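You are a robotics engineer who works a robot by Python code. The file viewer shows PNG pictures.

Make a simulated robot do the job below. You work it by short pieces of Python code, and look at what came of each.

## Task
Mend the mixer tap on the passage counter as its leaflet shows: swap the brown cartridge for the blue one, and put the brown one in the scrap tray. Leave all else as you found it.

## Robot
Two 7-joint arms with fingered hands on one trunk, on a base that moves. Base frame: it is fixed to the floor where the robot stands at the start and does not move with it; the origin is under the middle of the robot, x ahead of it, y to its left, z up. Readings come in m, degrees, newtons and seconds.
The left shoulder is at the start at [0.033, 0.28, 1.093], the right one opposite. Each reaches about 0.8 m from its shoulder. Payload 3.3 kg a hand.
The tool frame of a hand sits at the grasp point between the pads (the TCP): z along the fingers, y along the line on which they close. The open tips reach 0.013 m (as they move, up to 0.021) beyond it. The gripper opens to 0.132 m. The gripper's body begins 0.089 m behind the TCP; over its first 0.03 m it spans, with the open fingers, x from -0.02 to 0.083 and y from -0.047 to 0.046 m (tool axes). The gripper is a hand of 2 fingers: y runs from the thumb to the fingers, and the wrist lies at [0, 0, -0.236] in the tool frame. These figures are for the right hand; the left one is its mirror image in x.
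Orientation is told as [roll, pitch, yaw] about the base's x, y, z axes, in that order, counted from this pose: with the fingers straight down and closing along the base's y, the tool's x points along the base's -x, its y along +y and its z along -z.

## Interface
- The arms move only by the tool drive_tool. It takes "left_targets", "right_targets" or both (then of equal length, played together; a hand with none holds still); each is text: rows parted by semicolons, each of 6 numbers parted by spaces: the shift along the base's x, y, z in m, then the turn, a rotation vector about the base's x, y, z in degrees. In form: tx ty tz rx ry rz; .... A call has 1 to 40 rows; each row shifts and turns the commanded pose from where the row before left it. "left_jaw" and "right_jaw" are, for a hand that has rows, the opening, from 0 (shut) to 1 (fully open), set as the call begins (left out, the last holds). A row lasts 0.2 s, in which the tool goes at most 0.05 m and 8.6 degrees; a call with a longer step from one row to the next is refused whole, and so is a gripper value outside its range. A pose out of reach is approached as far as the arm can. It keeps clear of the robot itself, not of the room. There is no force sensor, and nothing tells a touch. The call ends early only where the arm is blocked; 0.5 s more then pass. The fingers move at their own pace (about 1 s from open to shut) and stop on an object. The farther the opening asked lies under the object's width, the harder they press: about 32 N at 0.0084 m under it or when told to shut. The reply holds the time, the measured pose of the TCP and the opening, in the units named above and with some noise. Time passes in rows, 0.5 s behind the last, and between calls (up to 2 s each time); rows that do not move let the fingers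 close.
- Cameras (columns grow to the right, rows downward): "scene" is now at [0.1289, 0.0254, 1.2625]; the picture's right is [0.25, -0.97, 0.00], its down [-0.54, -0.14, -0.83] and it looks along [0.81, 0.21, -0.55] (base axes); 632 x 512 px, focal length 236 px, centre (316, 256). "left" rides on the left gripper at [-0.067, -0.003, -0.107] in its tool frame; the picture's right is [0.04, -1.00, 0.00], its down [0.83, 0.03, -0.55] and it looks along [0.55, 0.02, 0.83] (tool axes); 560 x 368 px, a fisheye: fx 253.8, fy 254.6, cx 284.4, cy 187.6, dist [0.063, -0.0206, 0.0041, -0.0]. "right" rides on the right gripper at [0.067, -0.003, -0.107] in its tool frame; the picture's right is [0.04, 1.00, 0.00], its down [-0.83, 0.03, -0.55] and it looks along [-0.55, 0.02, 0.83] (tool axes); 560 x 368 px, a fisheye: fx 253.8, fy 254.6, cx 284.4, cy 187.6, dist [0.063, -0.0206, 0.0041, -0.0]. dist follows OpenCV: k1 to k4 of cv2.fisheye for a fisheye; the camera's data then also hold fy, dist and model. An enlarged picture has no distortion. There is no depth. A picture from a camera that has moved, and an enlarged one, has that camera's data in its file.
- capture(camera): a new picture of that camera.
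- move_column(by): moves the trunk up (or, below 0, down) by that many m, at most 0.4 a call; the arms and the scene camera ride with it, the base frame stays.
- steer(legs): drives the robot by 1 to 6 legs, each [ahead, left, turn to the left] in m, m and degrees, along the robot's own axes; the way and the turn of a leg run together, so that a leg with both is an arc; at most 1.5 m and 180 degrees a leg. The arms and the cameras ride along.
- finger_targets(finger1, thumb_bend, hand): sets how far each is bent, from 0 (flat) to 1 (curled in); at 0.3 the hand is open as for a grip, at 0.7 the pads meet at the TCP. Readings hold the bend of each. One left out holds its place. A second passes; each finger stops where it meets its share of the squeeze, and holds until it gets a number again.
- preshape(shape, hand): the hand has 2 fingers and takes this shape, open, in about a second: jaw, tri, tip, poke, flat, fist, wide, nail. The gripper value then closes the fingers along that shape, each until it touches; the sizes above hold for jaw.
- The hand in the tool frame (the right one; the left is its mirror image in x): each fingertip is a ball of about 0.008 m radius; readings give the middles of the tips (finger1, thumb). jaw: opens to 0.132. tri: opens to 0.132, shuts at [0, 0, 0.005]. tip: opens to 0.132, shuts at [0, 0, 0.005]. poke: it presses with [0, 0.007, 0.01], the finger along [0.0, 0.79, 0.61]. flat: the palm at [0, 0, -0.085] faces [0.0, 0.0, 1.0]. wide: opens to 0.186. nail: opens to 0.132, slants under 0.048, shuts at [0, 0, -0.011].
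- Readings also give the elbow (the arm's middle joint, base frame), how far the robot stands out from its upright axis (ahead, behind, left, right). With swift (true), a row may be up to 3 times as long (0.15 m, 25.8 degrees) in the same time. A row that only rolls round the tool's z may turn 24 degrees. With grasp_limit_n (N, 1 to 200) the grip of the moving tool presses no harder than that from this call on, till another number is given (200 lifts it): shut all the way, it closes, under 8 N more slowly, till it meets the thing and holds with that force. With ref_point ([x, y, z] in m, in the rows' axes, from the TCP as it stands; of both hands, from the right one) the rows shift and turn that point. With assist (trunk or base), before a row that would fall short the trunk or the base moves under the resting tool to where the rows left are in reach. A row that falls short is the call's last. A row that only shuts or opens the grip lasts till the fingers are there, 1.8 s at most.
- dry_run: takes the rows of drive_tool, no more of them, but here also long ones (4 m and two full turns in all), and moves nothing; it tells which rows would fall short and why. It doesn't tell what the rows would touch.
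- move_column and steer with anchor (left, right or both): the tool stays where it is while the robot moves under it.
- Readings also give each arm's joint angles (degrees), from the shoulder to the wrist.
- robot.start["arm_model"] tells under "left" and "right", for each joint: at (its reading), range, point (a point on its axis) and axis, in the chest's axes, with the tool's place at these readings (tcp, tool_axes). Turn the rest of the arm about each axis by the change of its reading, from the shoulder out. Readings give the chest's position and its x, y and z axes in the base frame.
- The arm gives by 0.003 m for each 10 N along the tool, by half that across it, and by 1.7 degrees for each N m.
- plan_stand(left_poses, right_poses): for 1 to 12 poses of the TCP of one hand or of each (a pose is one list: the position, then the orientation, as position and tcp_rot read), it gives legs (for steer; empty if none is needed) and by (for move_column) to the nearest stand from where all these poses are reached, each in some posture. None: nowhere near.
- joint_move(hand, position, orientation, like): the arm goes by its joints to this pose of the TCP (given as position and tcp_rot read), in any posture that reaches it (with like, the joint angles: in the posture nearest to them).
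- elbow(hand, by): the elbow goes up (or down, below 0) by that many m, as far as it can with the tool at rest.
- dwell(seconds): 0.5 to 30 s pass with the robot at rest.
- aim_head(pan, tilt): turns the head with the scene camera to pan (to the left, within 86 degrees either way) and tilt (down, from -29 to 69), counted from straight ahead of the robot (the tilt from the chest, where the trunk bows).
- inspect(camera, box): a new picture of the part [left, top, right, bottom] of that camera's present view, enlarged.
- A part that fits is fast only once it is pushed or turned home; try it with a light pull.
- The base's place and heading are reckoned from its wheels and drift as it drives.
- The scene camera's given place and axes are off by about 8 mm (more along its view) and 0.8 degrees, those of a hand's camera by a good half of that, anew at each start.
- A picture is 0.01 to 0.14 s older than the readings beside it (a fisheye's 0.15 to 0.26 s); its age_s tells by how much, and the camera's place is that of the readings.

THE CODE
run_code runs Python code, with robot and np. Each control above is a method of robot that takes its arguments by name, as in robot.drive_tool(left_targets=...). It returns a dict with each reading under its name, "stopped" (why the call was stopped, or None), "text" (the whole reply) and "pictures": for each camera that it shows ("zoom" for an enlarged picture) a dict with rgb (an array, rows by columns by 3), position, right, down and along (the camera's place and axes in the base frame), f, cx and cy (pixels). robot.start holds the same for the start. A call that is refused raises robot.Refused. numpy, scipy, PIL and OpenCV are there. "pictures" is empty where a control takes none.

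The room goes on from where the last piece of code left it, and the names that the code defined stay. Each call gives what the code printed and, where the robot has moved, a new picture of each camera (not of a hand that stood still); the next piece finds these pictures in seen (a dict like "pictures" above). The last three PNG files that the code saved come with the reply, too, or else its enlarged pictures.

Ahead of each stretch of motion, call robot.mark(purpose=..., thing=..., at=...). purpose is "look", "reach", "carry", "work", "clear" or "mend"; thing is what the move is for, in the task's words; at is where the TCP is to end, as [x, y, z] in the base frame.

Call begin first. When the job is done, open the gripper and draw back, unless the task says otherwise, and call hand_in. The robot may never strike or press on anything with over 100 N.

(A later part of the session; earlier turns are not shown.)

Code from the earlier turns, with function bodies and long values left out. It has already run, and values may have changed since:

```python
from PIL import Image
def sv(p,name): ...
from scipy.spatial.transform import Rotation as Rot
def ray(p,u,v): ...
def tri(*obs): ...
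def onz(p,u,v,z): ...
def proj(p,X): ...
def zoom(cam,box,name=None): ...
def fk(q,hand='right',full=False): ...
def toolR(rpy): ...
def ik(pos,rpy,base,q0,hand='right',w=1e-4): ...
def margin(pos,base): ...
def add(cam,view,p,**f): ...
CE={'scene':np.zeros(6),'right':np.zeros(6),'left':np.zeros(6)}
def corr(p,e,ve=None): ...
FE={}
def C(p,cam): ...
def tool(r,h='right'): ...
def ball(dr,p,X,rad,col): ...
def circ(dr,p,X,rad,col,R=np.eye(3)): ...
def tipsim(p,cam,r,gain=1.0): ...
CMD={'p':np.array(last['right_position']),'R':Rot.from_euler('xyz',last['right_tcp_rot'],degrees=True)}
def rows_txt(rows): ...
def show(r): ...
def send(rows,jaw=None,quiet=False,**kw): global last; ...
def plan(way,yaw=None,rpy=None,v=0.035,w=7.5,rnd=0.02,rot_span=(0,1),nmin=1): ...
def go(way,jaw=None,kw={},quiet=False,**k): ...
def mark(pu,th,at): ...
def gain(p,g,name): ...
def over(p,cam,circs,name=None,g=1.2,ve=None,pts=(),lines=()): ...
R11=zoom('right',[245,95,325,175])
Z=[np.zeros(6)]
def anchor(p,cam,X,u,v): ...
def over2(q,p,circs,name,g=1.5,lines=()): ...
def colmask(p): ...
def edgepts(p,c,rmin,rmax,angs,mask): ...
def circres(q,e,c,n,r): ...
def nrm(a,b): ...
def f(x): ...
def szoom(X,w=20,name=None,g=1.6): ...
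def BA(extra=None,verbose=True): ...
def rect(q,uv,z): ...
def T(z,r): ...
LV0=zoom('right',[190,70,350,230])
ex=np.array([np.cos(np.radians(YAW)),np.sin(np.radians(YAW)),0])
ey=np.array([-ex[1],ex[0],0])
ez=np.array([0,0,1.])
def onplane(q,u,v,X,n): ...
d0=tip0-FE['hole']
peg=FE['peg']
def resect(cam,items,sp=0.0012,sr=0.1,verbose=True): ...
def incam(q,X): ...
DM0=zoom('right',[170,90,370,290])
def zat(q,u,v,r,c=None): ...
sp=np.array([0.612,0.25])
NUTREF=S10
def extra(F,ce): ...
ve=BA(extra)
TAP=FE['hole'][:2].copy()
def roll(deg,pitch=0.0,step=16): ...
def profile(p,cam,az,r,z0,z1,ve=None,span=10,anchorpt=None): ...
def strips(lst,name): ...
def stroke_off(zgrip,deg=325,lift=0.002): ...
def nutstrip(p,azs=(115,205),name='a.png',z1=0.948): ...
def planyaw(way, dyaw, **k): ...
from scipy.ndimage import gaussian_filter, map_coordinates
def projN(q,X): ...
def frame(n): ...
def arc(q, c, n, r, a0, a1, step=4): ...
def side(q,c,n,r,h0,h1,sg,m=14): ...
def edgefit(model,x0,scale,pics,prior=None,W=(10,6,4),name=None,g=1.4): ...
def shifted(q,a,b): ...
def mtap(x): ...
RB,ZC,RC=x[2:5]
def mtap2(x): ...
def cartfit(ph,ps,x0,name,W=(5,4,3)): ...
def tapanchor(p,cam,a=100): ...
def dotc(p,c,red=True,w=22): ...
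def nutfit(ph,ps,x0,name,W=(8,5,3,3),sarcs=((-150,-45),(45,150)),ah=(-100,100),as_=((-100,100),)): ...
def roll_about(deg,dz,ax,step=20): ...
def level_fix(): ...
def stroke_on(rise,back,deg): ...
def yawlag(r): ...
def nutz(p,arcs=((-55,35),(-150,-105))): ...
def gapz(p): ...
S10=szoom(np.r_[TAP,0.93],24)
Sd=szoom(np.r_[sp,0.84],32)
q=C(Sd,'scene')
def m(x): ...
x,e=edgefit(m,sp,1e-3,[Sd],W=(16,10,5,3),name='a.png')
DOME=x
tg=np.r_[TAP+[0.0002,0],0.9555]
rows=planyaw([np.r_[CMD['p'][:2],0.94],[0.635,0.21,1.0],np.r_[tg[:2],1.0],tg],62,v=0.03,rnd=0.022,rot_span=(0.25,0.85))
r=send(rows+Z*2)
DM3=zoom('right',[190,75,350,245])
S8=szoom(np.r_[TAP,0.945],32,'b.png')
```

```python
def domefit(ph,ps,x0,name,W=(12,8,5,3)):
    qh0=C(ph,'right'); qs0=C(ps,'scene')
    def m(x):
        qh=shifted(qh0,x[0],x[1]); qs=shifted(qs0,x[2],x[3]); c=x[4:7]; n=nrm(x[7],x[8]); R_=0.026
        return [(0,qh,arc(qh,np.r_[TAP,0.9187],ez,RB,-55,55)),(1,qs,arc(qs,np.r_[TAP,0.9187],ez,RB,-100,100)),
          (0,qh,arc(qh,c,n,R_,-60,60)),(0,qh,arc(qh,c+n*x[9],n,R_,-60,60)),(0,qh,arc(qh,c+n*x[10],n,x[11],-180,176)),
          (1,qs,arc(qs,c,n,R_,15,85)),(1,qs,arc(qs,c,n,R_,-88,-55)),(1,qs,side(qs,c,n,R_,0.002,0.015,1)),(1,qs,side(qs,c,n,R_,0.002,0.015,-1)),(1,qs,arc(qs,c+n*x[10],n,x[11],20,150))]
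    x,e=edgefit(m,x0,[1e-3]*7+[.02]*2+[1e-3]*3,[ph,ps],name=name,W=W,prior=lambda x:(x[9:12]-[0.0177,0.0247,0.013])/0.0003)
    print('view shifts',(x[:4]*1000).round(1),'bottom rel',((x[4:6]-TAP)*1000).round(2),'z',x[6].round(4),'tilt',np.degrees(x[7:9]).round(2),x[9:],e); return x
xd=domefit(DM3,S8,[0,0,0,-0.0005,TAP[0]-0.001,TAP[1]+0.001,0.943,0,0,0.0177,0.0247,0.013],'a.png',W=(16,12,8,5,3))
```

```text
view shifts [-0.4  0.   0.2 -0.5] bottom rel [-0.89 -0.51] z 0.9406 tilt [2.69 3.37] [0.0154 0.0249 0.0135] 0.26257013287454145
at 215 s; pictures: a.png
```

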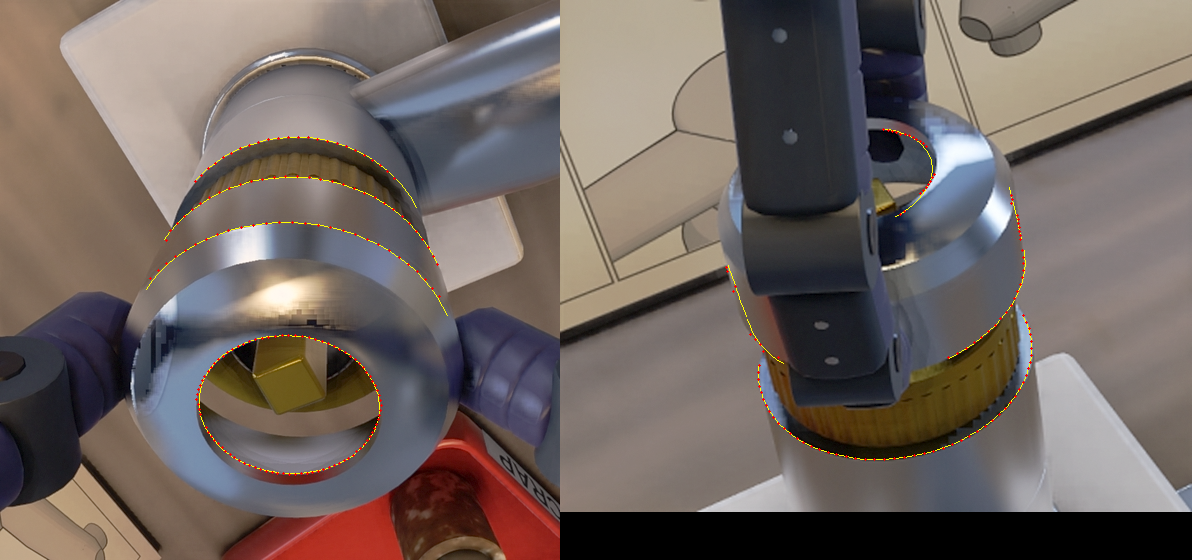

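```python
v=resect('right',[(DM0,dict(tsR=(94,81),tsL=(511,101),ostem=(280,369),ored=(336,302),oblue=(238,299)))]); q=corr(DM0,CE['right'],v)
def m(x):
    c=np.r_[TAP,0.9187]; return [(0,q,arc(q,c+ez*x[0],ez,0.026,-60,60)),(0,q,arc(q,c+ez*x[1],ez,x[2],-110,110)),(0,q,arc(q,c+ez*x[3],ez,x[4],-60,60)),(0,q,arc(q,c+ez*x[3],ez,x[4],135,165)),(0,q,arc(q,c+ez*x[3],ez,x[4],-165,-135))]
xs,e=edgefit(m,[0.0165,0.0247,0.013,0.0215,0.0235],1e-3,[DM0],W=(6,4,3),name='b.png'); print(xs,e)
def domefit(ph,ps,x0,name,W=(12,8,5,3)):
    qh0=C(ph,'right'); qs0=C(ps,'scene')
    def m(x):
        qh=shifted(qh0,x[0],x[1]); qs=shifted(qs0,x[2],x[3]); c=x[4:7]; n=nrm(x[7],x[8]); R_=0.026
        return [(0,qh,arc(qh,np.r_[TAP,0.9187],ez,RB,-55,55)),(1,qs,arc(qs,np.r_[TAP,0.9187],ez,RB,-100,100)),
          (0,qh,arc(qh,c,n,R_,-60,60)),(0,qh,arc(qh,c+n*xs[0],n,R_,-60,60)),(0,qh,arc(qh,c+n*xs[1],n,xs[2],-110,110)),(0,qh,arc(qh,c+n*xs[3],n,xs[4],135,225)),
          (1,qs,arc(qs,c,n,R_,15,85)),(1,qs,arc(qs,c,n,R_,-88,-55)),(1,qs,side(qs,c,n,R_,0.002,0.015,1)),(1,qs,side(qs,c,n,R_,0.002,0.015,-1)),(1,qs,arc(qs,c+n*xs[1],n,xs[2],20,110))]
    x,e=edgefit(m,x0,[1e-3]*7+[.02]*2,[ph,ps],name=name,W=W)
    print('view shifts',(x[:4]*1000).round(1),'bottom rel',((x[4:6]-TAP)*1000).round(2),'z',x[6].round(4),'tilt',np.degrees(x[7:9]).round(2),e); return x
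xd=domefit(DM3,S8,xd[:9],'a.png',W=(8,5,3,3))
```

```text
right view shift mm [-0.2  1.1  0.4] [ 0.03 -0.    0.02] res [ 0.1  0.2  0.2 -0.1  0.3  0.4  0.  -0.  -0.4 -0.5]
[0.017  0.0257 0.0133 0.0225 0.0233] 0.19712441760270757
view shifts [-0.5  0.1  0.2 -0.5] bottom rel [-0.87 -0.51] z 0.9417 tilt [1.19 1.4 ] 0.24876290123351563
at 215 s; pictures: b.png, a.png
```

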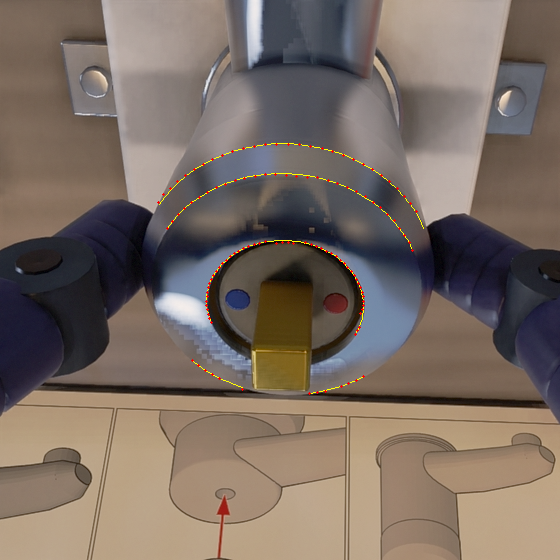

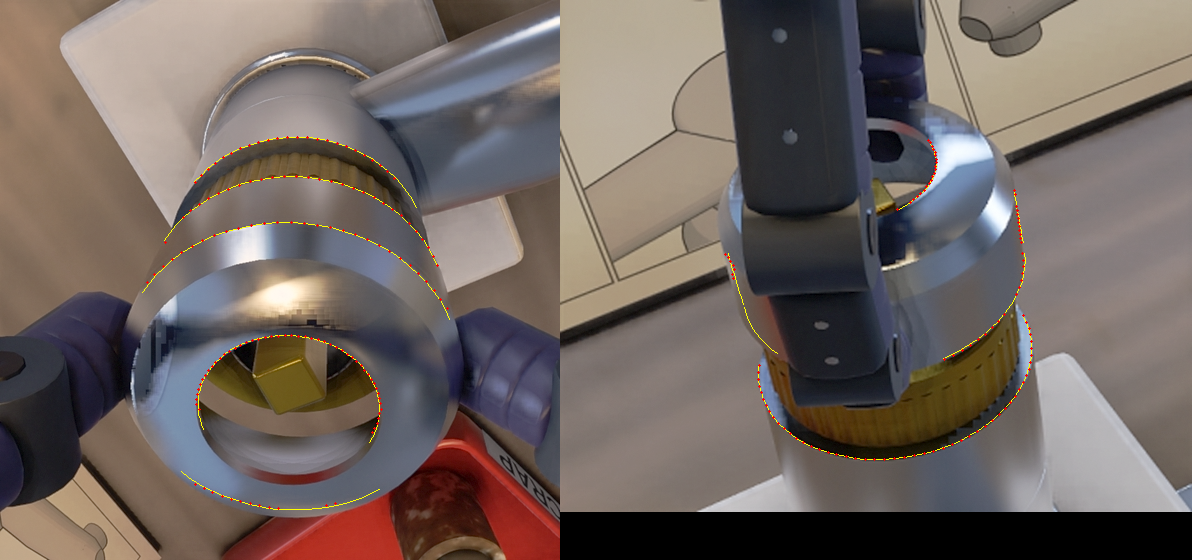

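```python
mark('work','dome cover',CMD['p']+[0.0008,0.0005,-0.023])
r=send([np.r_[0.0008,0.0005,-0.002,0.7,-0.6,0]]+[np.r_[0,0,-a,0,0,0] for a in (0.003,0.003,0.004,0.004,0.003)]+Z*1); print(r['right_fingertips'])
if r['right_position'][2]-CMD['p'][2]<0.002:
    r=send([np.r_[0,0,-a,0,0,0] for a in (0.003,0.002,0.002)]+Z*2); print(r['right_fingertips'])
DM3=zoom('right',[190,75,350,245]); gain(DM3,1.4,'a.png'); S8=szoom(np.r_[TAP,0.93],28,'b.png')
```

```text
t 216.8 stop None pos [0.6774, 0.1241, 0.9352] rot [-0.1, -1.0, 54.5] w 0.0469 q [140.3, 18.0, -124.6, 105.6, -60.0, 36.9, 29.7] | meas-cmd [-2.2 -0.2 -1.3]
[[0.0002, 0.0322, 0.0058], [0.0001, -0.0294, 0.0037]]
t 217.9 stop None pos [0.6787, 0.1234, 0.9296] rot [-0.2, -1.0, 54.5] w 0.047 q [139.6, 18.0, -124.6, 105.7, -59.8, 36.0, 29.9] | meas-cmd [-0.9 -0.9  0.1]
[[0.0002, 0.0322, 0.0058], [0.0001, -0.0294, 0.0037]]
at 218 s; pictures: scene, right, a.png, b.png
```

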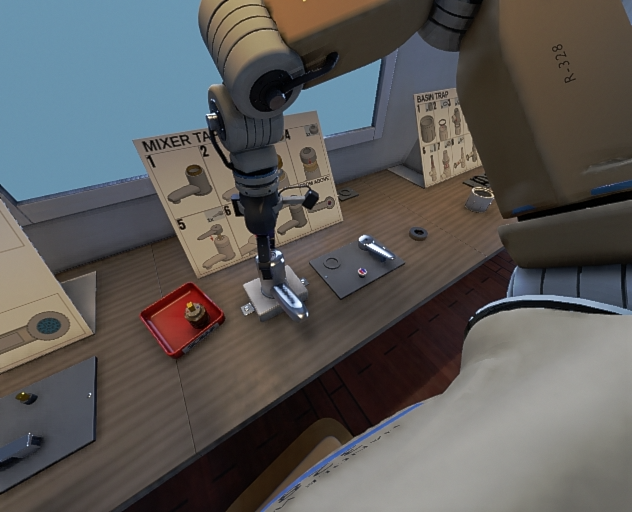

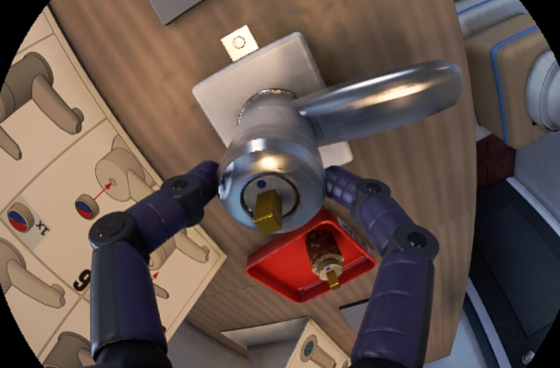

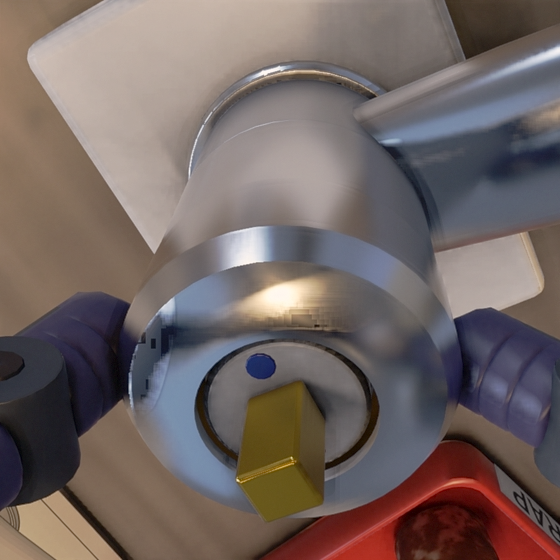

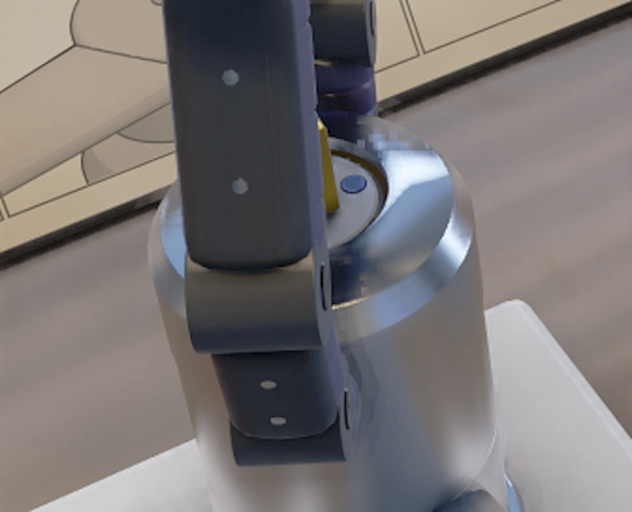

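```python
mark('work','dome cover',CMD['p']+[0,0,-0.004])
r=send([np.r_[0,0,-0.002,0,0,0]]*2+Z*1)
mark('clear','dome cover',CMD['p']+[0,0,0.05])
r=send([np.r_[0,0,0.004,0,0,0]],quiet=True)
r=send(Z*2+[np.r_[0,0,0.008,level_fix()]]+[np.r_[0,0,a,0,0,0] for a in (0.016,0.02)],jaw=0.5,quiet=True)
tg=np.r_[peg[:2]+[0.0,0.0008],0.8435]
rows=planyaw([CMD['p']+[0,-0.01,0.015],[0.66,-0.11,0.97],[tg[0],tg[1],0.90],tg],-62,v=0.04,rnd=0.04,rot_span=(0.0,0.75))
print(len(rows),robot.dry_run(right_targets=rows_txt(rows))['text'][:100])
mark('reach','lever',tg)
r=send(rows+Z*2,jaw=0.42); print(CMD['R'].as_euler('xyz',degrees=True))
LV2=zoom('right',[190,70,350,230]); gain(LV2,1.5,'a.png')
S10=szoom(np.r_[TAP,0.925],27); gain(S10,1.4,'b.png')
over(S10,'scene',[T(0.9187+xs[1],xs[2]),T(0.9187+xs[0],0.026)],'c.png',g=1.4)
```

```text
t 218.6 stop None pos [0.6794, 0.1234, 0.9295] rot [-0.3, -1.1, 54.2] w 0.0471 q [139.3, 17.9, -124.7, 105.6, -59.8, 35.8, 29.8] | meas-cmd [-0.2 -0.9  4. ]
17 every row is in reach
right fingertips at the last pose, as now bent (base frame): [[0.663, -0.1, 0.
t 226.2 stop None pos [0.6598, -0.1405, 0.8428] rot [0.1, 0.2, -7.6] w 0.0557 q [136.4, 56.3, -140.6, 102.2, -72.5, 19.0, 46.3] | meas-cmd [ 0.7 -0.6 -0.7]
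[ 0.      0.     -7.3011]
at 226 s; pictures: scene, right, a.png, b.png, c.png
```

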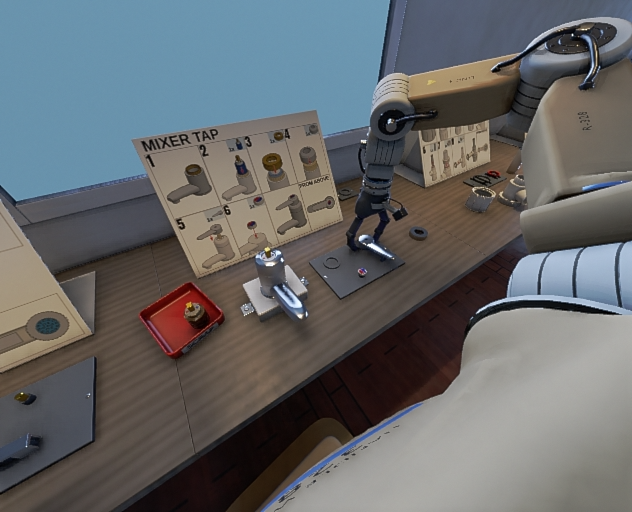

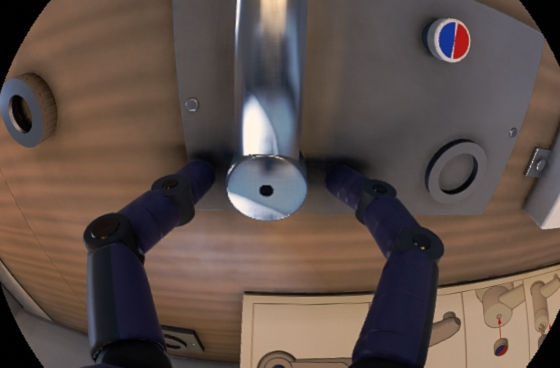

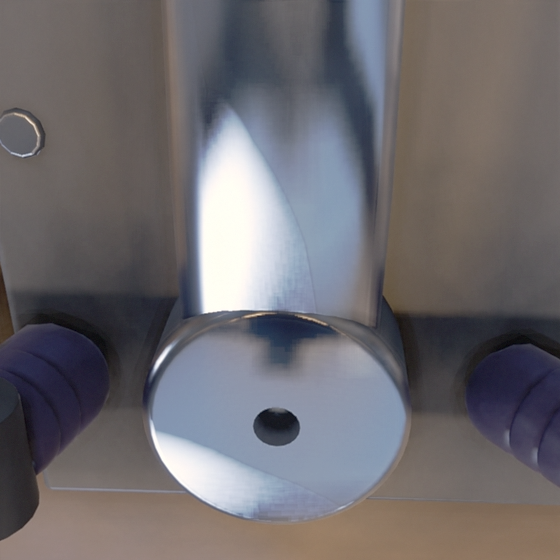

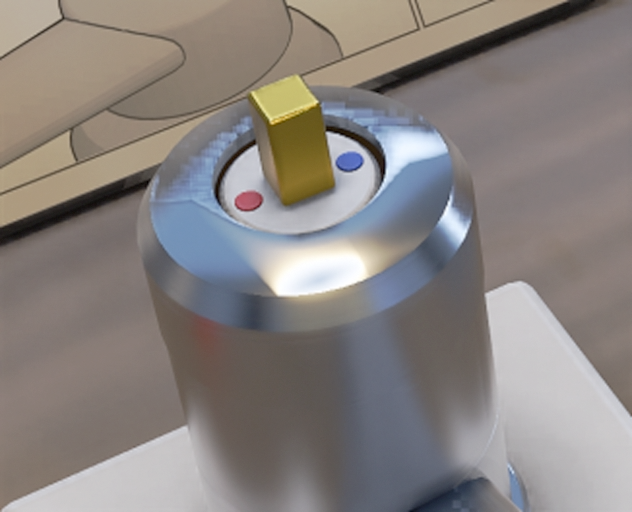

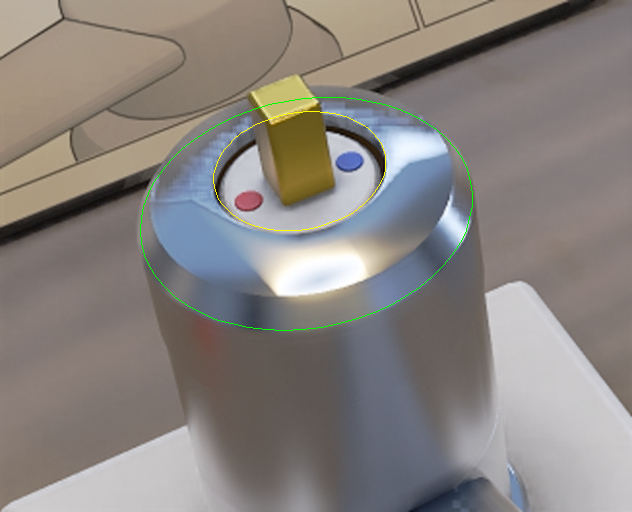

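```python
STEMREF=S10
r=send([np.r_[-0.0018,-0.0012,-0.0003,0,0,0]]+Z*3,jaw=0.0); print(r['right_fingertips'])
LVa=zoom('right',[190,70,350,230]); gain(LVa,1.5,'c.png')
LEVPICK=CMD['p'].copy(); print(LEVPICK)
tg=np.r_[TAP+[-0.0003,0.0005],0.9805]
p0=CMD['p']; rows=plan([p0+[0,0,0.018]],v=0.009); CMD['p']=p0+[0,0,0.018]
r2=plan([np.r_[p0[:2],0.96],[0.672,0.05,1.0],np.r_[tg[:2],1.003],tg],v=0.04,rnd=0.03); CMD['p']=p0
for x_ in r2: x_[3:]=ey*2.5/len(r2)
rows+=r2
print(len(rows),robot.dry_run(right_targets=rows_txt(rows))['text'][:100])
mark('carry','lever',tg)
r=send(rows+Z*2)
LV2=zoom('right',[190,70,350,230]); gain(LV2,1.5,'a.png')
S8=szoom(np.r_[TAP,0.96]-ex*0.03,45,'b.png')
```

```text
t 227.5 stop None pos [0.6572, -0.1407, 0.842] rot [0.1, 0.2, -7.6] w 0.0339 q [136.7, 56.7, -140.7, 102.7, -72.7, 18.7, 46.3] | meas-cmd [-0.1  0.4 -1.2]
[[-0.0002, 0.0246, 0.0054], [0.0, -0.0246, 0.0044]]
[ 0.6573 -0.1411  0.8432]
16 every row is in reach
right fingertips at the last pose, as now bent (base frame): [[0.68, 0.149, 0.
t 231.8 stop None pos [0.6786, 0.1247, 0.9796] rot [-0.2, 2.4, -7.8] w 0.0331 q [142.0, 15.3, -121.5, 95.8, -70.1, 46.6, 82.6] | meas-cmd [ 0.3  0.4 -0.9]
at 232 s; pictures: scene, right, c.png, a.png, b.png
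```

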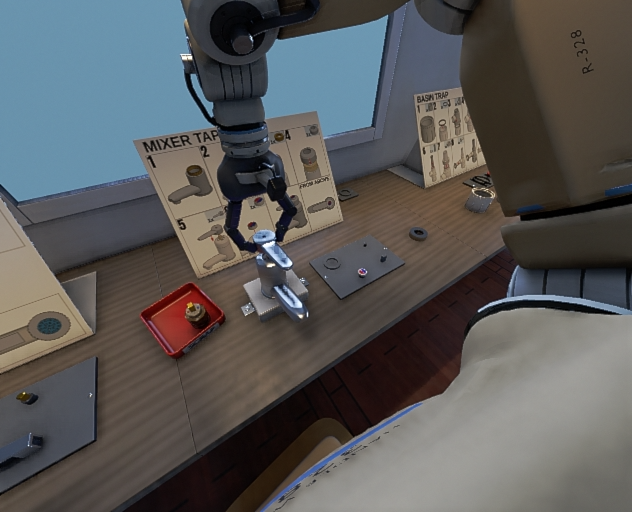

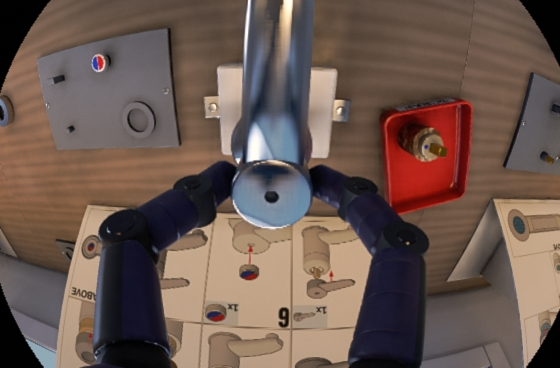

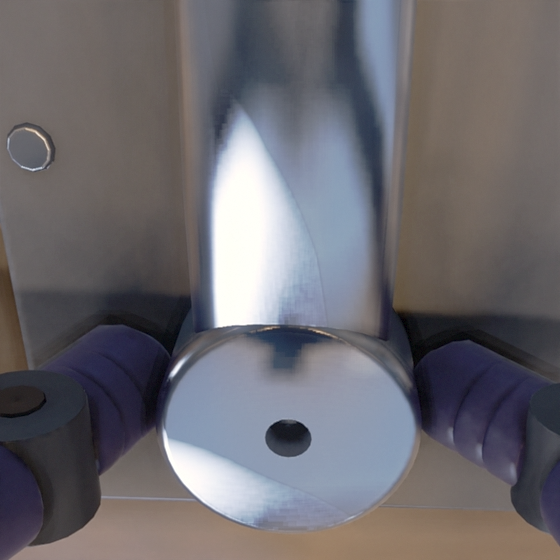

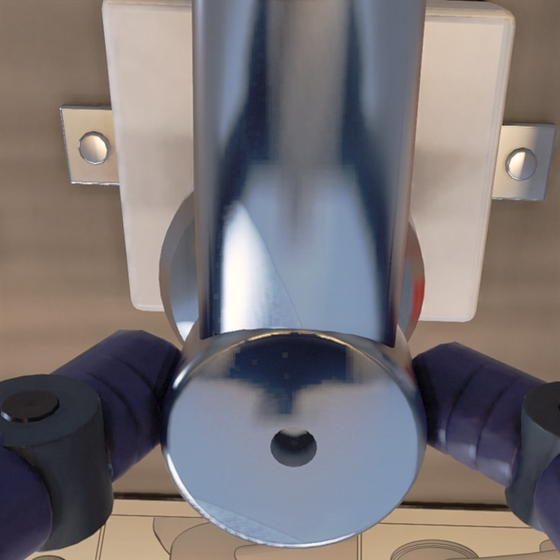

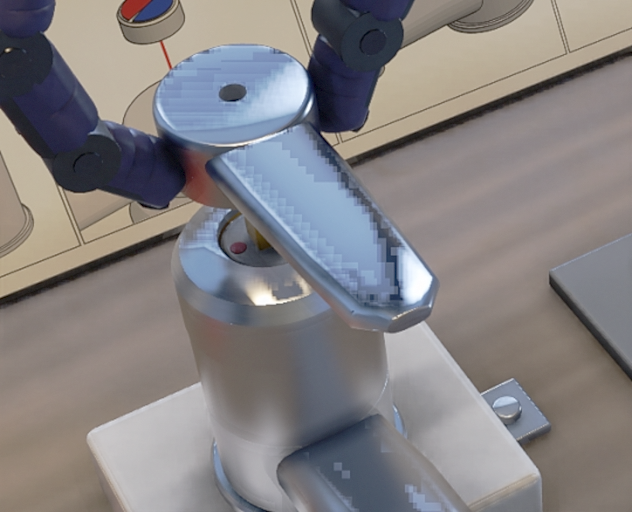

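```python
def holefit(p,c0):
    a=gaussian_filter(p['rgb'].astype(float).sum(2),1); y0,x0=int(c0[1]),int(c0[0]); 
    pts=[]
    for t in np.radians(np.arange(0,360,8)):
        rr=np.arange(6,34,0.25); I=map_coordinates(a,[c0[1]+rr*np.sin(t),c0[0]+rr*np.cos(t)],order=1); g=np.gradient(I); j=g.argmax(); pts.append((c0[0]+rr[j]*np.cos(t),c0[1]+rr[j]*np.sin(t)))
    return np.array(pts)
def levermeas(ph,fh,hh,top,root,ps,fs,hs,tip):
    v=resect('right',[(ph,fh)]); qr=corr(ph,CE['right'],v)
    vs=resect('scene',[(ps,fs)]); qs=corr(ps,CE['scene'],vs)
    H,e=tri((qr,*hh),(qs,*hs)); print('hole tri',((H-FE['hole'])*1000).round(1),e)
    def m(x):
        n=nrm(x[3],x[4]); return [(0,qr,arc(qr,x[:3]-n*0.0006,n,0.0188,70,290))]
    o,d=ray(qr,*hh); 
    def m(x): 
        c=o+d*x[0]; return [(0,qr,arc(qr,c-ez*0.0006,nrm(x[1],0),RH[0],75,285))]
    x,e2=edgefit(m,[np.linalg.norm(H-o),0],[1e-3,.02],[ph],W=(10,6,3)); H2=o+d*x[0]; print('hole by size',((H2-FE['hole'])*1000).round(1),'tilt',np.degrees(x[1]).round(1))
    a=onz(qr,*top,H2[2]-0.002); b=onz(qr,*root,H2[2]-0.005); dd=b-a; hd=np.degrees(np.arctan2(dd[1],dd[0])); print('heading',hd.round(2),'ref',HD0)
    u=Rot.from_euler('z',hd-HD0,degrees=True).apply(ey); d1=onplane(qs,*tip,H,u)-H; pit=np.degrees(np.arctan2(d1[2],-d1@ex))-7.0; print('arm pitch',pit.round(1),'len',np.linalg.norm(d1).round(4))
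    return H,H2,hd-HD0,pit
v0=resect('right',[(LV0,dict(tsR=(76,146),tsL=(544,170),hole=(289,438)))]); q0=corr(LV0,CE['right'],v0)
RH,e=edgefit(lambda x:[(0,q0,arc(q0,FE['hole']-ez*0.0006,ez,x[0],75,285))],[0.0188],1e-3,[LV0],W=(8,5,3)); print(RH,e)
a=onz(q0,295.5,0,FE['hole'][2]-0.002); b=onz(q0,291,330,FE['hole'][2]-0.005); HD0=round(np.degrees(np.arctan2((b-a)[1],(b-a)[0])),2)
H,H2,dy,pit=levermeas(LV2,dict(tsR=(93,147),tsL=(522,164)),(294,448),(308,0),(297.5,335),S8,dict(ored=(238,247),tsR=(506,408)),(232,93),(411,320))
qn=C(STEMREF,'scene'); rect(anchor(STEMREF,'scene',FE['ostem'],284,99),[(248,93),(298,75),(319,103),(270,124)],FE['ostem'][2])
```

```text
right view shift mm [-0.2  0.3  0. ] [ 0.04 -0.02  0.03] res [ 0.   0.5  0.6 -0.2 -0.3 -0.2]
[0.0186] 0.03202801948400164
right view shift mm [ 1.2  1.  -0.3] [ 0.03 -0.04  0.02] res [ 0.4  0.3 -0.1 -0.1]
scene view shift mm [-0.1 -0.2 -0.2] [-0.    0.01 -0.01] res [ 0.2  0.1 -0.2 -0.1]
hole tri [ 2.8  2.  22.2] [0.0006, 0.0006]
hole by size [ 1.9  2.6 24.2] tilt 0.1
heading -8.25 ref -7.06
arm pitch -1.2 len 0.0983
   side 8.1 mm at -99.8
   side 7.5 mm at 173.0
   side 8.2 mm at 84.7
   side 8.2 mm at -7.5
   centre [0.6787 0.1238 0.9599]
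at 232 s; pictures: none, as the robot has not moved
```

```python
d=np.r_[-0.0023,-0.0022,-0.006,ey*1.5+ez*1.2]
mark('carry','lever',CMD['p']+d[:3])
r=send([d*k for k in (0.3,0.45,0.25)]+Z*2)
LV2=zoom('right',[190,70,350,230]); gain(LV2,1.5,'a.png')
S8=szoom(np.r_[TAP,0.96]-ex*0.03,45,'b.png')
```

```text
t 233.0 stop None pos [0.6752, 0.1209, 0.9742] rot [-0.2, 3.9, -6.5] w 0.0331 q [141.2, 15.6, -122.1, 95.8, -70.0, 47.2, 81.0] | meas-cmd [-0.8 -1.2 -0.3]
at 233 s; pictures: scene, right, a.png, b.png
```

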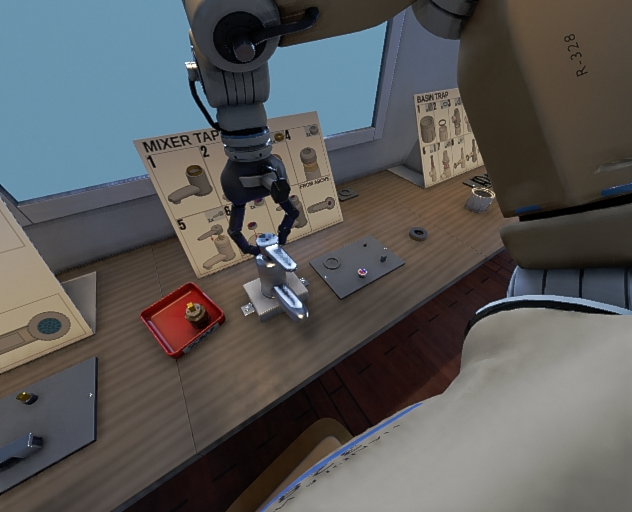

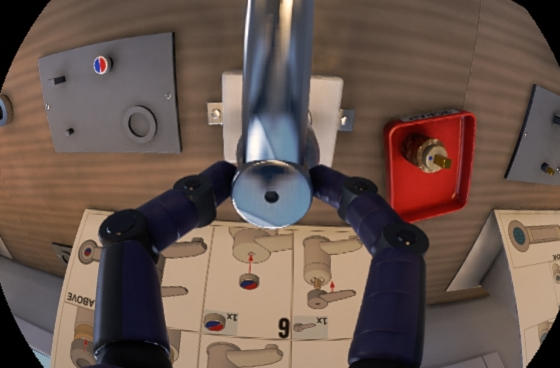

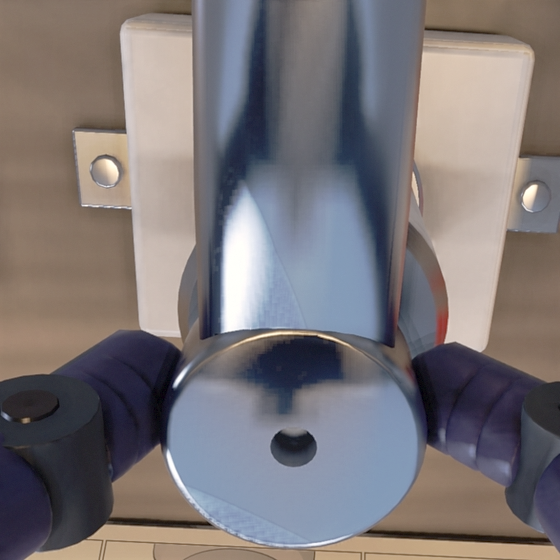

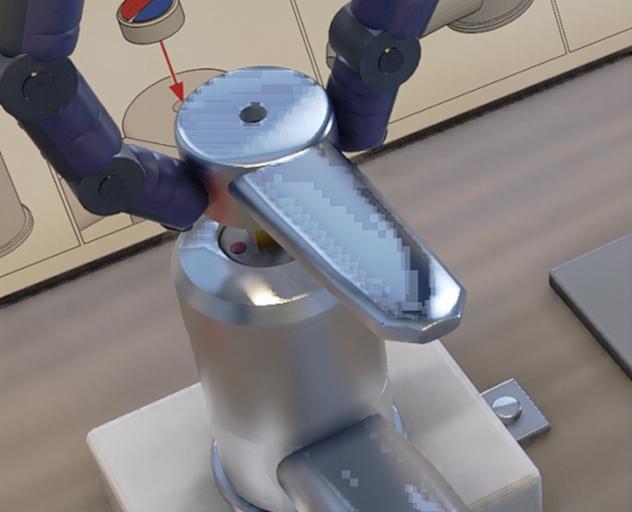

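```python
H,H2,dy,pit=levermeas(LV2,dict(tsR=(105,171),tsL=(536,196)),(294,448),(309,0),(297.5,335),S8,dict(ored=(238,247),tsR=(506,408)),(253,114),(439,330))
# check with the dome's shoulder as the anchor
q0_=C(LV2,'right')
def m(x):
    q=shifted(q0_,x[0],x[1]); c=np.r_[TAP,0.9187+xs[0]]; return [(0,q,arc(q,c,ez,0.026,60,105,3)),(0,q,arc(q,c,ez,0.026,-105,-70,3))]
x,e=edgefit(m,[-0.001,0],1e-3,[LV2],W=(10,6,3),name='a.png',prior=lambda x:[x[1]/0.0005]); print(x,e)
q=shifted(q0_,*x); o,d_=ray(q,294,448); print((o+d_*np.linalg.norm(H2-o)-FE['hole'])*1000)
```

```text
right view shift mm [-0.3  0.1 -0.4] [0.   0.01 0.  ] res [ 0.2 -0.  -0.2 -0.1]
scene view shift mm [-0.1 -0.2 -0.2] [-0.    0.01 -0.01] res [ 0.2  0.1 -0.2 -0.1]
hole tri [ 0.7 -1.9 14.8] [0.0002, 0.0002]
hole by size [ 0.9 -1.7 14.7] tilt -1.0
heading -7.25 ref -7.06
arm pitch -0.3 len 0.0973
[ 0.0006 -0.0004] 0.023279438738321438
[ 0.9791 -1.2366 14.7425]
at 233 s; pictures: a.png
```

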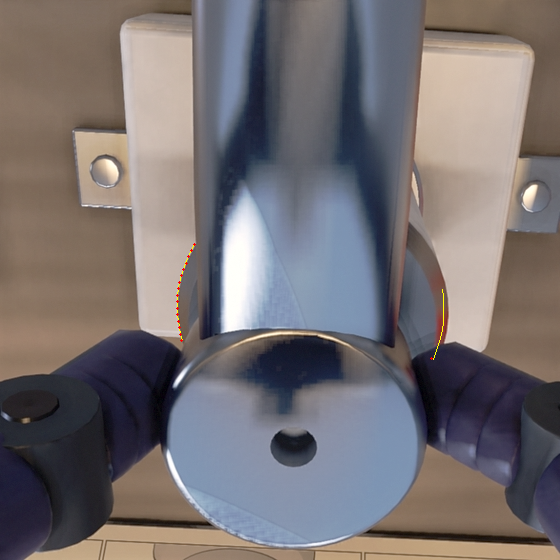

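```python
mark('work','lever',CMD['p']+[-0.0005,0.0014,-0.004])
r=send([np.r_[-0.0005,0.0014,0,0,0,0]]+Z*1+[np.r_[0,0,-0.0015,0,0,0]]*3+Z*2)
LV2=zoom('right',[190,70,350,230]); gain(LV2,1.5,'a.png')
S8=szoom(np.r_[TAP,0.96]-ex*0.03,45,'b.png')
```

```text
t 234.5 stop None pos [0.6758, 0.123, 0.9704] rot [-0.2, 3.9, -6.5] w 0.0335 q [140.6, 15.6, -121.7, 96.3, -69.7, 46.5, 81.7] | meas-cmd [ 0.3 -0.5  0.4]
at 235 s; pictures: scene, right, a.png, b.png
```

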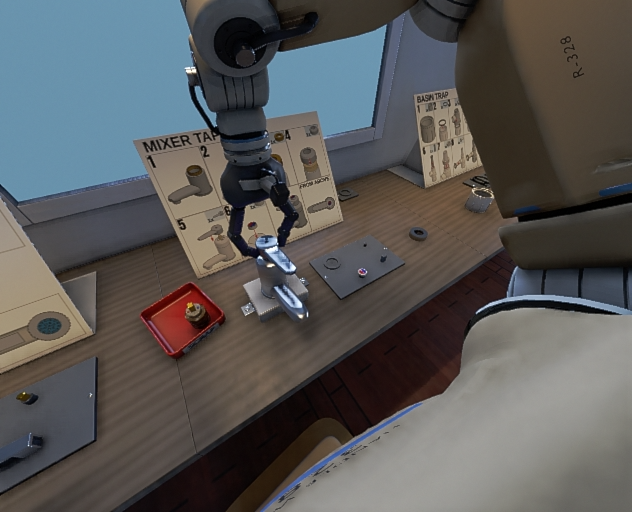

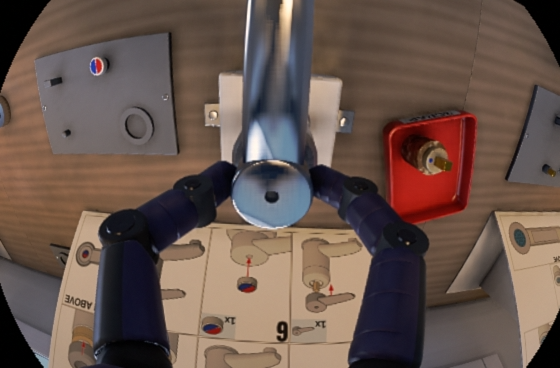

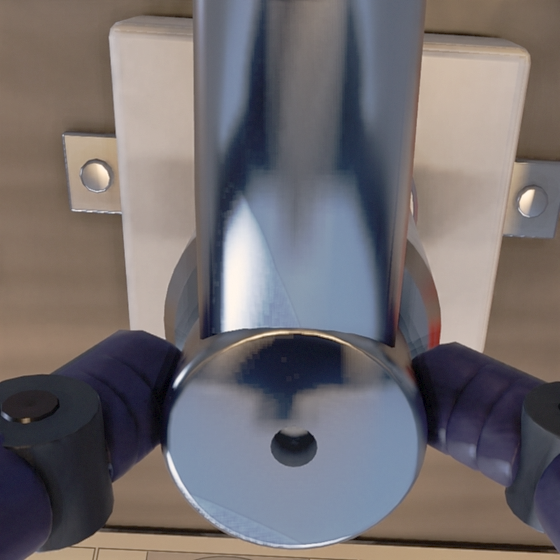

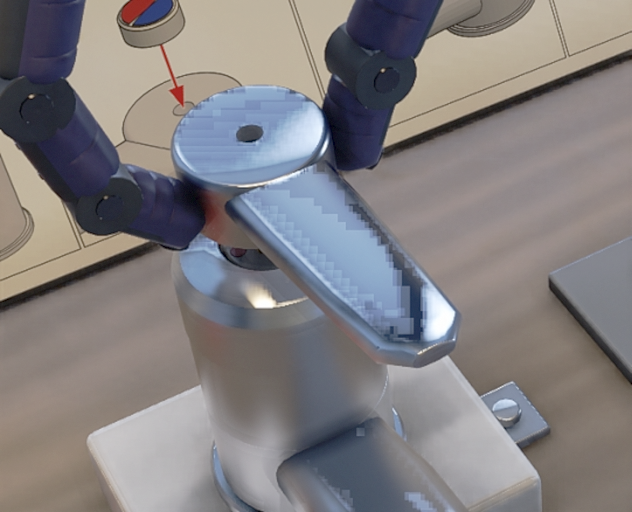

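```python
H,H2,dy,pit=levermeas(LV2,dict(tsR=(95,175),tsL=(532,201)),(294,448),(309,0),(297.5,335),S8,dict(tsR=(505,411)),(249,133),(433,354))
```

```text
right view shift mm [1.3 0.7 0.2] [ 0.02 -0.04  0.01] res [0.2 0.1 0.  0.2]
scene view shift mm [-0.2 -0.2 -0.1] [-0.01  0.01 -0.01] res [0.1 0. ]
hole tri [-0.6  0.4 11.8] [0.0001, 0.0001]
hole by size [ 0.5  0.3 10.2] tilt -1.3
heading -7.15 ref -7.06
arm pitch -1.3 len 0.096
at 235 s; pictures: none, as the robot has not moved
```

```python
mark('work','lever',CMD['p']+[0,0,-0.014])
r=send([np.r_[0,0,-0.002,0,0,0]]*3+Z*1)
if r['right_position'][2]-CMD['p'][2]<0.003:
    r=send([np.r_[0,0,-0.002,0,0,0]]*4+Z*2)
LV2=zoom('right',[190,70,350,230]); gain(LV2,1.5,'a.png')
S8=szoom(np.r_[TAP,0.96]-ex*0.03,45,'b.png')
q=C(S8,'scene'); print(proj(q,FE['hole']),proj(q,FE['tsR']),proj(q,FE['hole']+d0))
```

```text
t 235.4 stop None pos [0.6742, 0.1225, 0.9635] rot [-0.1, 3.9, -6.5] w 0.0335 q [139.8, 16.2, -121.4, 97.2, -69.3, 45.2, 82.5] | meas-cmd [-1.3 -1.  -0.5]
t 236.7 stop None pos [0.6759, 0.1239, 0.9578] rot [0.0, 3.7, -6.7] w 0.034 q [138.9, 16.5, -121.2, 97.8, -68.8, 44.1, 83.2] | meas-cmd [0.4 0.4 1.8]
[257.7679 163.8892] [507.3433 408.2868] [438.4168 377.6854]
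at 237 s; pictures: scene, right, a.png, b.png
```

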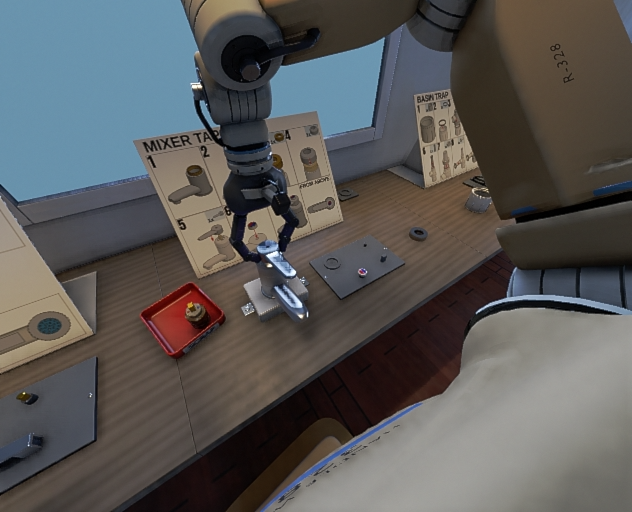

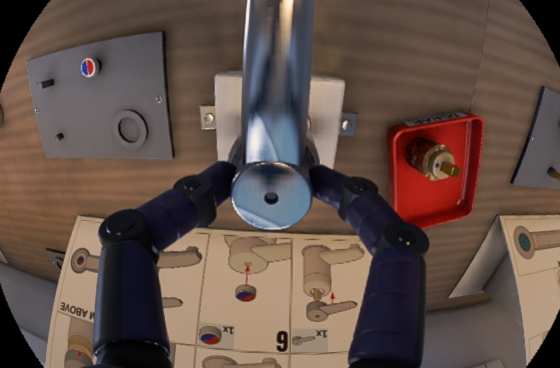

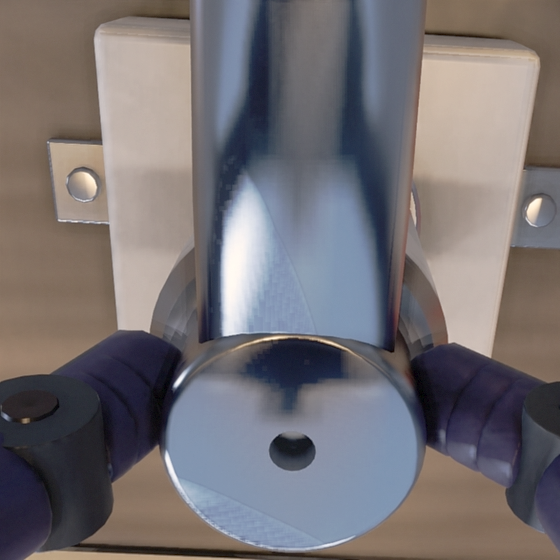

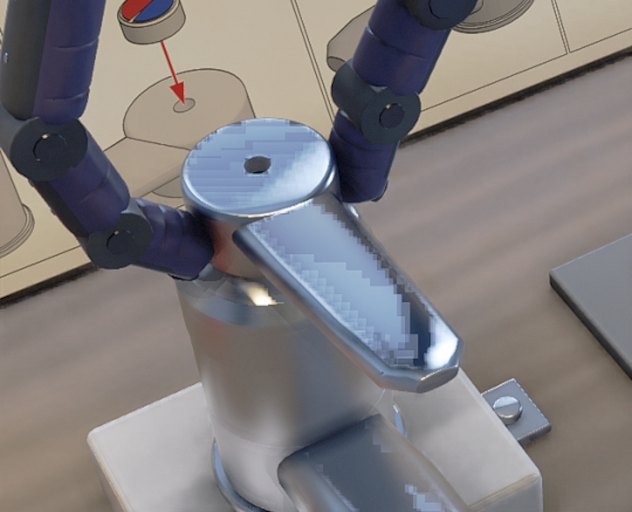

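```python
mark('work','lever',CMD['p']+[0,0,-0.003])
r=send([np.r_[0,0,-0.0015,0,0,0]]*2+Z*1)
Sa=szoom(np.r_[TAP,0.962],18)
mark('work','lever',CMD['p']+[0,0,0.0075])
r=send([np.r_[0,0,a,0,0,0] for a in (0.003,0.003,0.0015)]+Z*2)
Sb=szoom(np.r_[TAP,0.962],18)
def holez(p):
    q=C(p,'scene'); c=proj(q,FE['hole']); a=p['rgb'].astype(float).sum(2); yy,xx=np.nonzero(a<0.55*np.median(a[int(c[1])-45:int(c[1])+45,int(c[0])-45:int(c[0])+45])); k=(abs(xx-c[0])<45)&(abs(yy-c[1])<45)
    return ((onplane(q,xx[k].mean(),yy[k].mean(),FE['hole'],ex)-FE['hole'])*1000).round(2)
print(holez(Sa),holez(Sb))
Image.fromarray(np.concatenate([Sa['rgb'],Sb['rgb']],1)).save('a.png')
```

```text
t 237.4 stop None pos [0.6748, 0.1231, 0.9565] rot [0.1, 3.6, -6.7] w 0.0343 q [138.7, 16.6, -121.1, 97.8, -68.8, 43.8, 83.2] | meas-cmd [-0.7 -0.4  3.5]
t 238.5 stop None pos [0.6754, 0.1241, 0.9579] rot [-0.1, 3.9, -6.6] w 0.0344 q [139.0, 16.5, -121.0, 97.7, -69.1, 44.3, 83.0] | meas-cmd [-0.1  0.6 -2.6]
[ 0.03  0.21 -1.04] [ 0.03  0.22 -0.93]
at 239 s; pictures: scene, a.png
```

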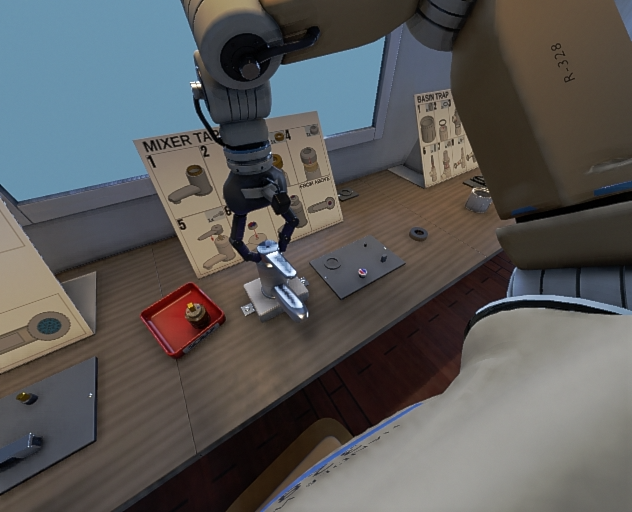

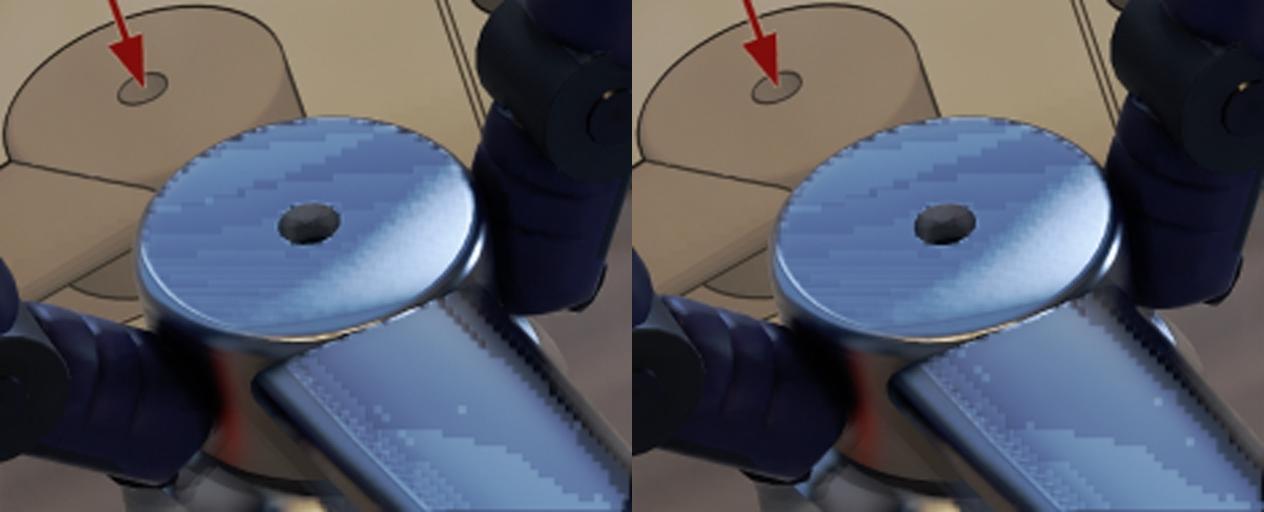

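```python
mark('clear','lever',CMD['p']+[0,0,0.045])
r=send([np.r_[0,0,-0.002,0,0,0]]+Z*1+plan([CMD['p']+[0,0,0.047]],v=0.02),jaw=0.42,quiet=True)
ring=FE['ring']; tg=np.array([ring[0]+0.0002,ring[1]+0.0012,0.8308])
mark('reach','cap',tg)
r=robot.preshape(shape='nail',hand='right'); last=r
rows=plan([[0.655,0.05,1.0],[tg[0],tg[1],0.93],[tg[0],tg[1],0.856]],yaw=-7.3,v=0.035,rnd=0.04)
print(len(rows),robot.dry_run(right_targets=rows_txt(rows))['text'][:100])
r=send(rows+Z*2,jaw=0.235); print(r['right_fingertips'])
R12=zoom('right',[215,120,325,230]); gain(R12,1.5,'a.png')
S10=szoom(np.r_[TAP,0.93]-ex*0.03,55,'b.png',g=1.3)
```

```text
11 every row is in reach
right fingertips at the last pose, as now bent (base frame): [[0.604, 0.016, 0
t 244.5 stop None pos [0.5945, -0.0565, 0.8553] rot [-0.1, 0.3, -7.4] w 0.0318 q [141.7, 55.9, -135.2, 130.0, -71.9, 17.2, 73.8] | meas-cmd [-0.4 -0.4 -0.7]
[[-0.0002, 0.0224, -0.0116], [-0.0001, -0.0254, -0.0114]]
at 245 s; pictures: scene, right, a.png, b.png
```

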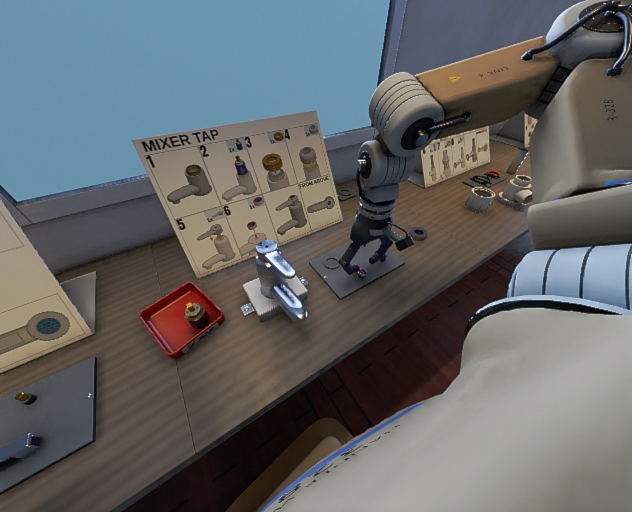

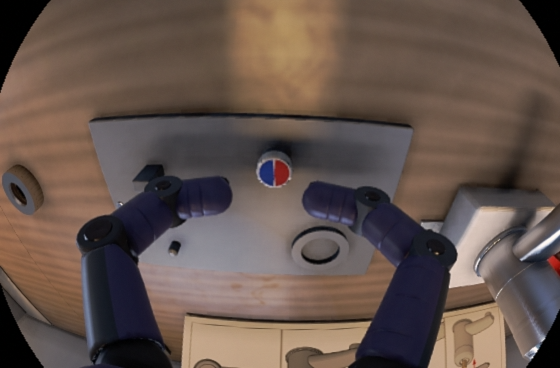

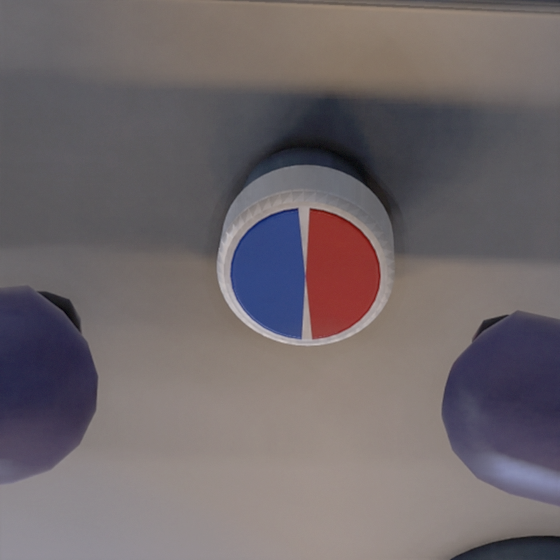

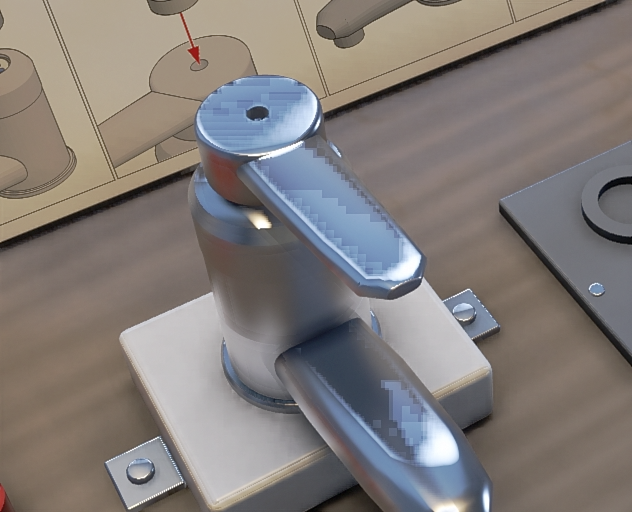

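```python
def discfit(p,q,c0,tilt0=(0,0),rfix=None,arcs=((-80,-12),(12,80),(100,168),(192,260)),name=None,W=(8,5,3),free_tilt=True):
    def m(x):
        n=nrm(x[3],x[4]); return [(0,q,arc(q,x[:3],n,RD,*a,3)) for a in arcs]
    x,e=edgefit(m,np.r_[c0,tilt0],[1e-3]*3+[.02]*2,[p],W=W,name=name,prior=lambda x:(x[3:5]-np.array(tilt0))/(0.15 if free_tilt else 0.001)); return x,e
q11=corr(R11,CE['right'],ve['r2'])
RD,e=edgefit(lambda x:[(0,q11,arc(q11,FE['cap']+np.r_[x[1:3],0],ez,x[0],*a,3)) for a in ((-80,-12),(12,80),(100,168),(192,260))],[0.008,0,0],1e-3,[R11],W=(6,4,3)); print(RD,e); RD=RD[0]
q=C(R12,'right'); c0=onz(q,305,274,ring[2]+0.007)
x,e=discfit(R12,q,c0,free_tilt=False,name='a.png'); print(x,e,'vs ring',x[:3]-ring)
o,d_=ray(q,268,408); want=o+d_*0.1153
print('move',(x[:3]-want)*1000)
def lineheading(q,a,b,z): d=onz(q,*b,z)-onz(q,*a,z); return np.degrees(np.arctan2(d[1],d[0]))
print('line now',lineheading(q,(304,208),(307,339),x[2]),'orig',lineheading(q11,(275,260),(267,416),FE['cap'][2]))
```

```text
[ 0.008   0.0002 -0.0001] 0.009311682681964395
[ 0.5948 -0.0561  0.846  -0.0002  0.0001] 0.22697933440420148 vs ring [0.     0.0013 0.0084]
move [ -1.1485   2.7118 -21.8973]
line now -4.958250013086958 orig -7.444921751477435
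at 245 s; pictures: a.png
```

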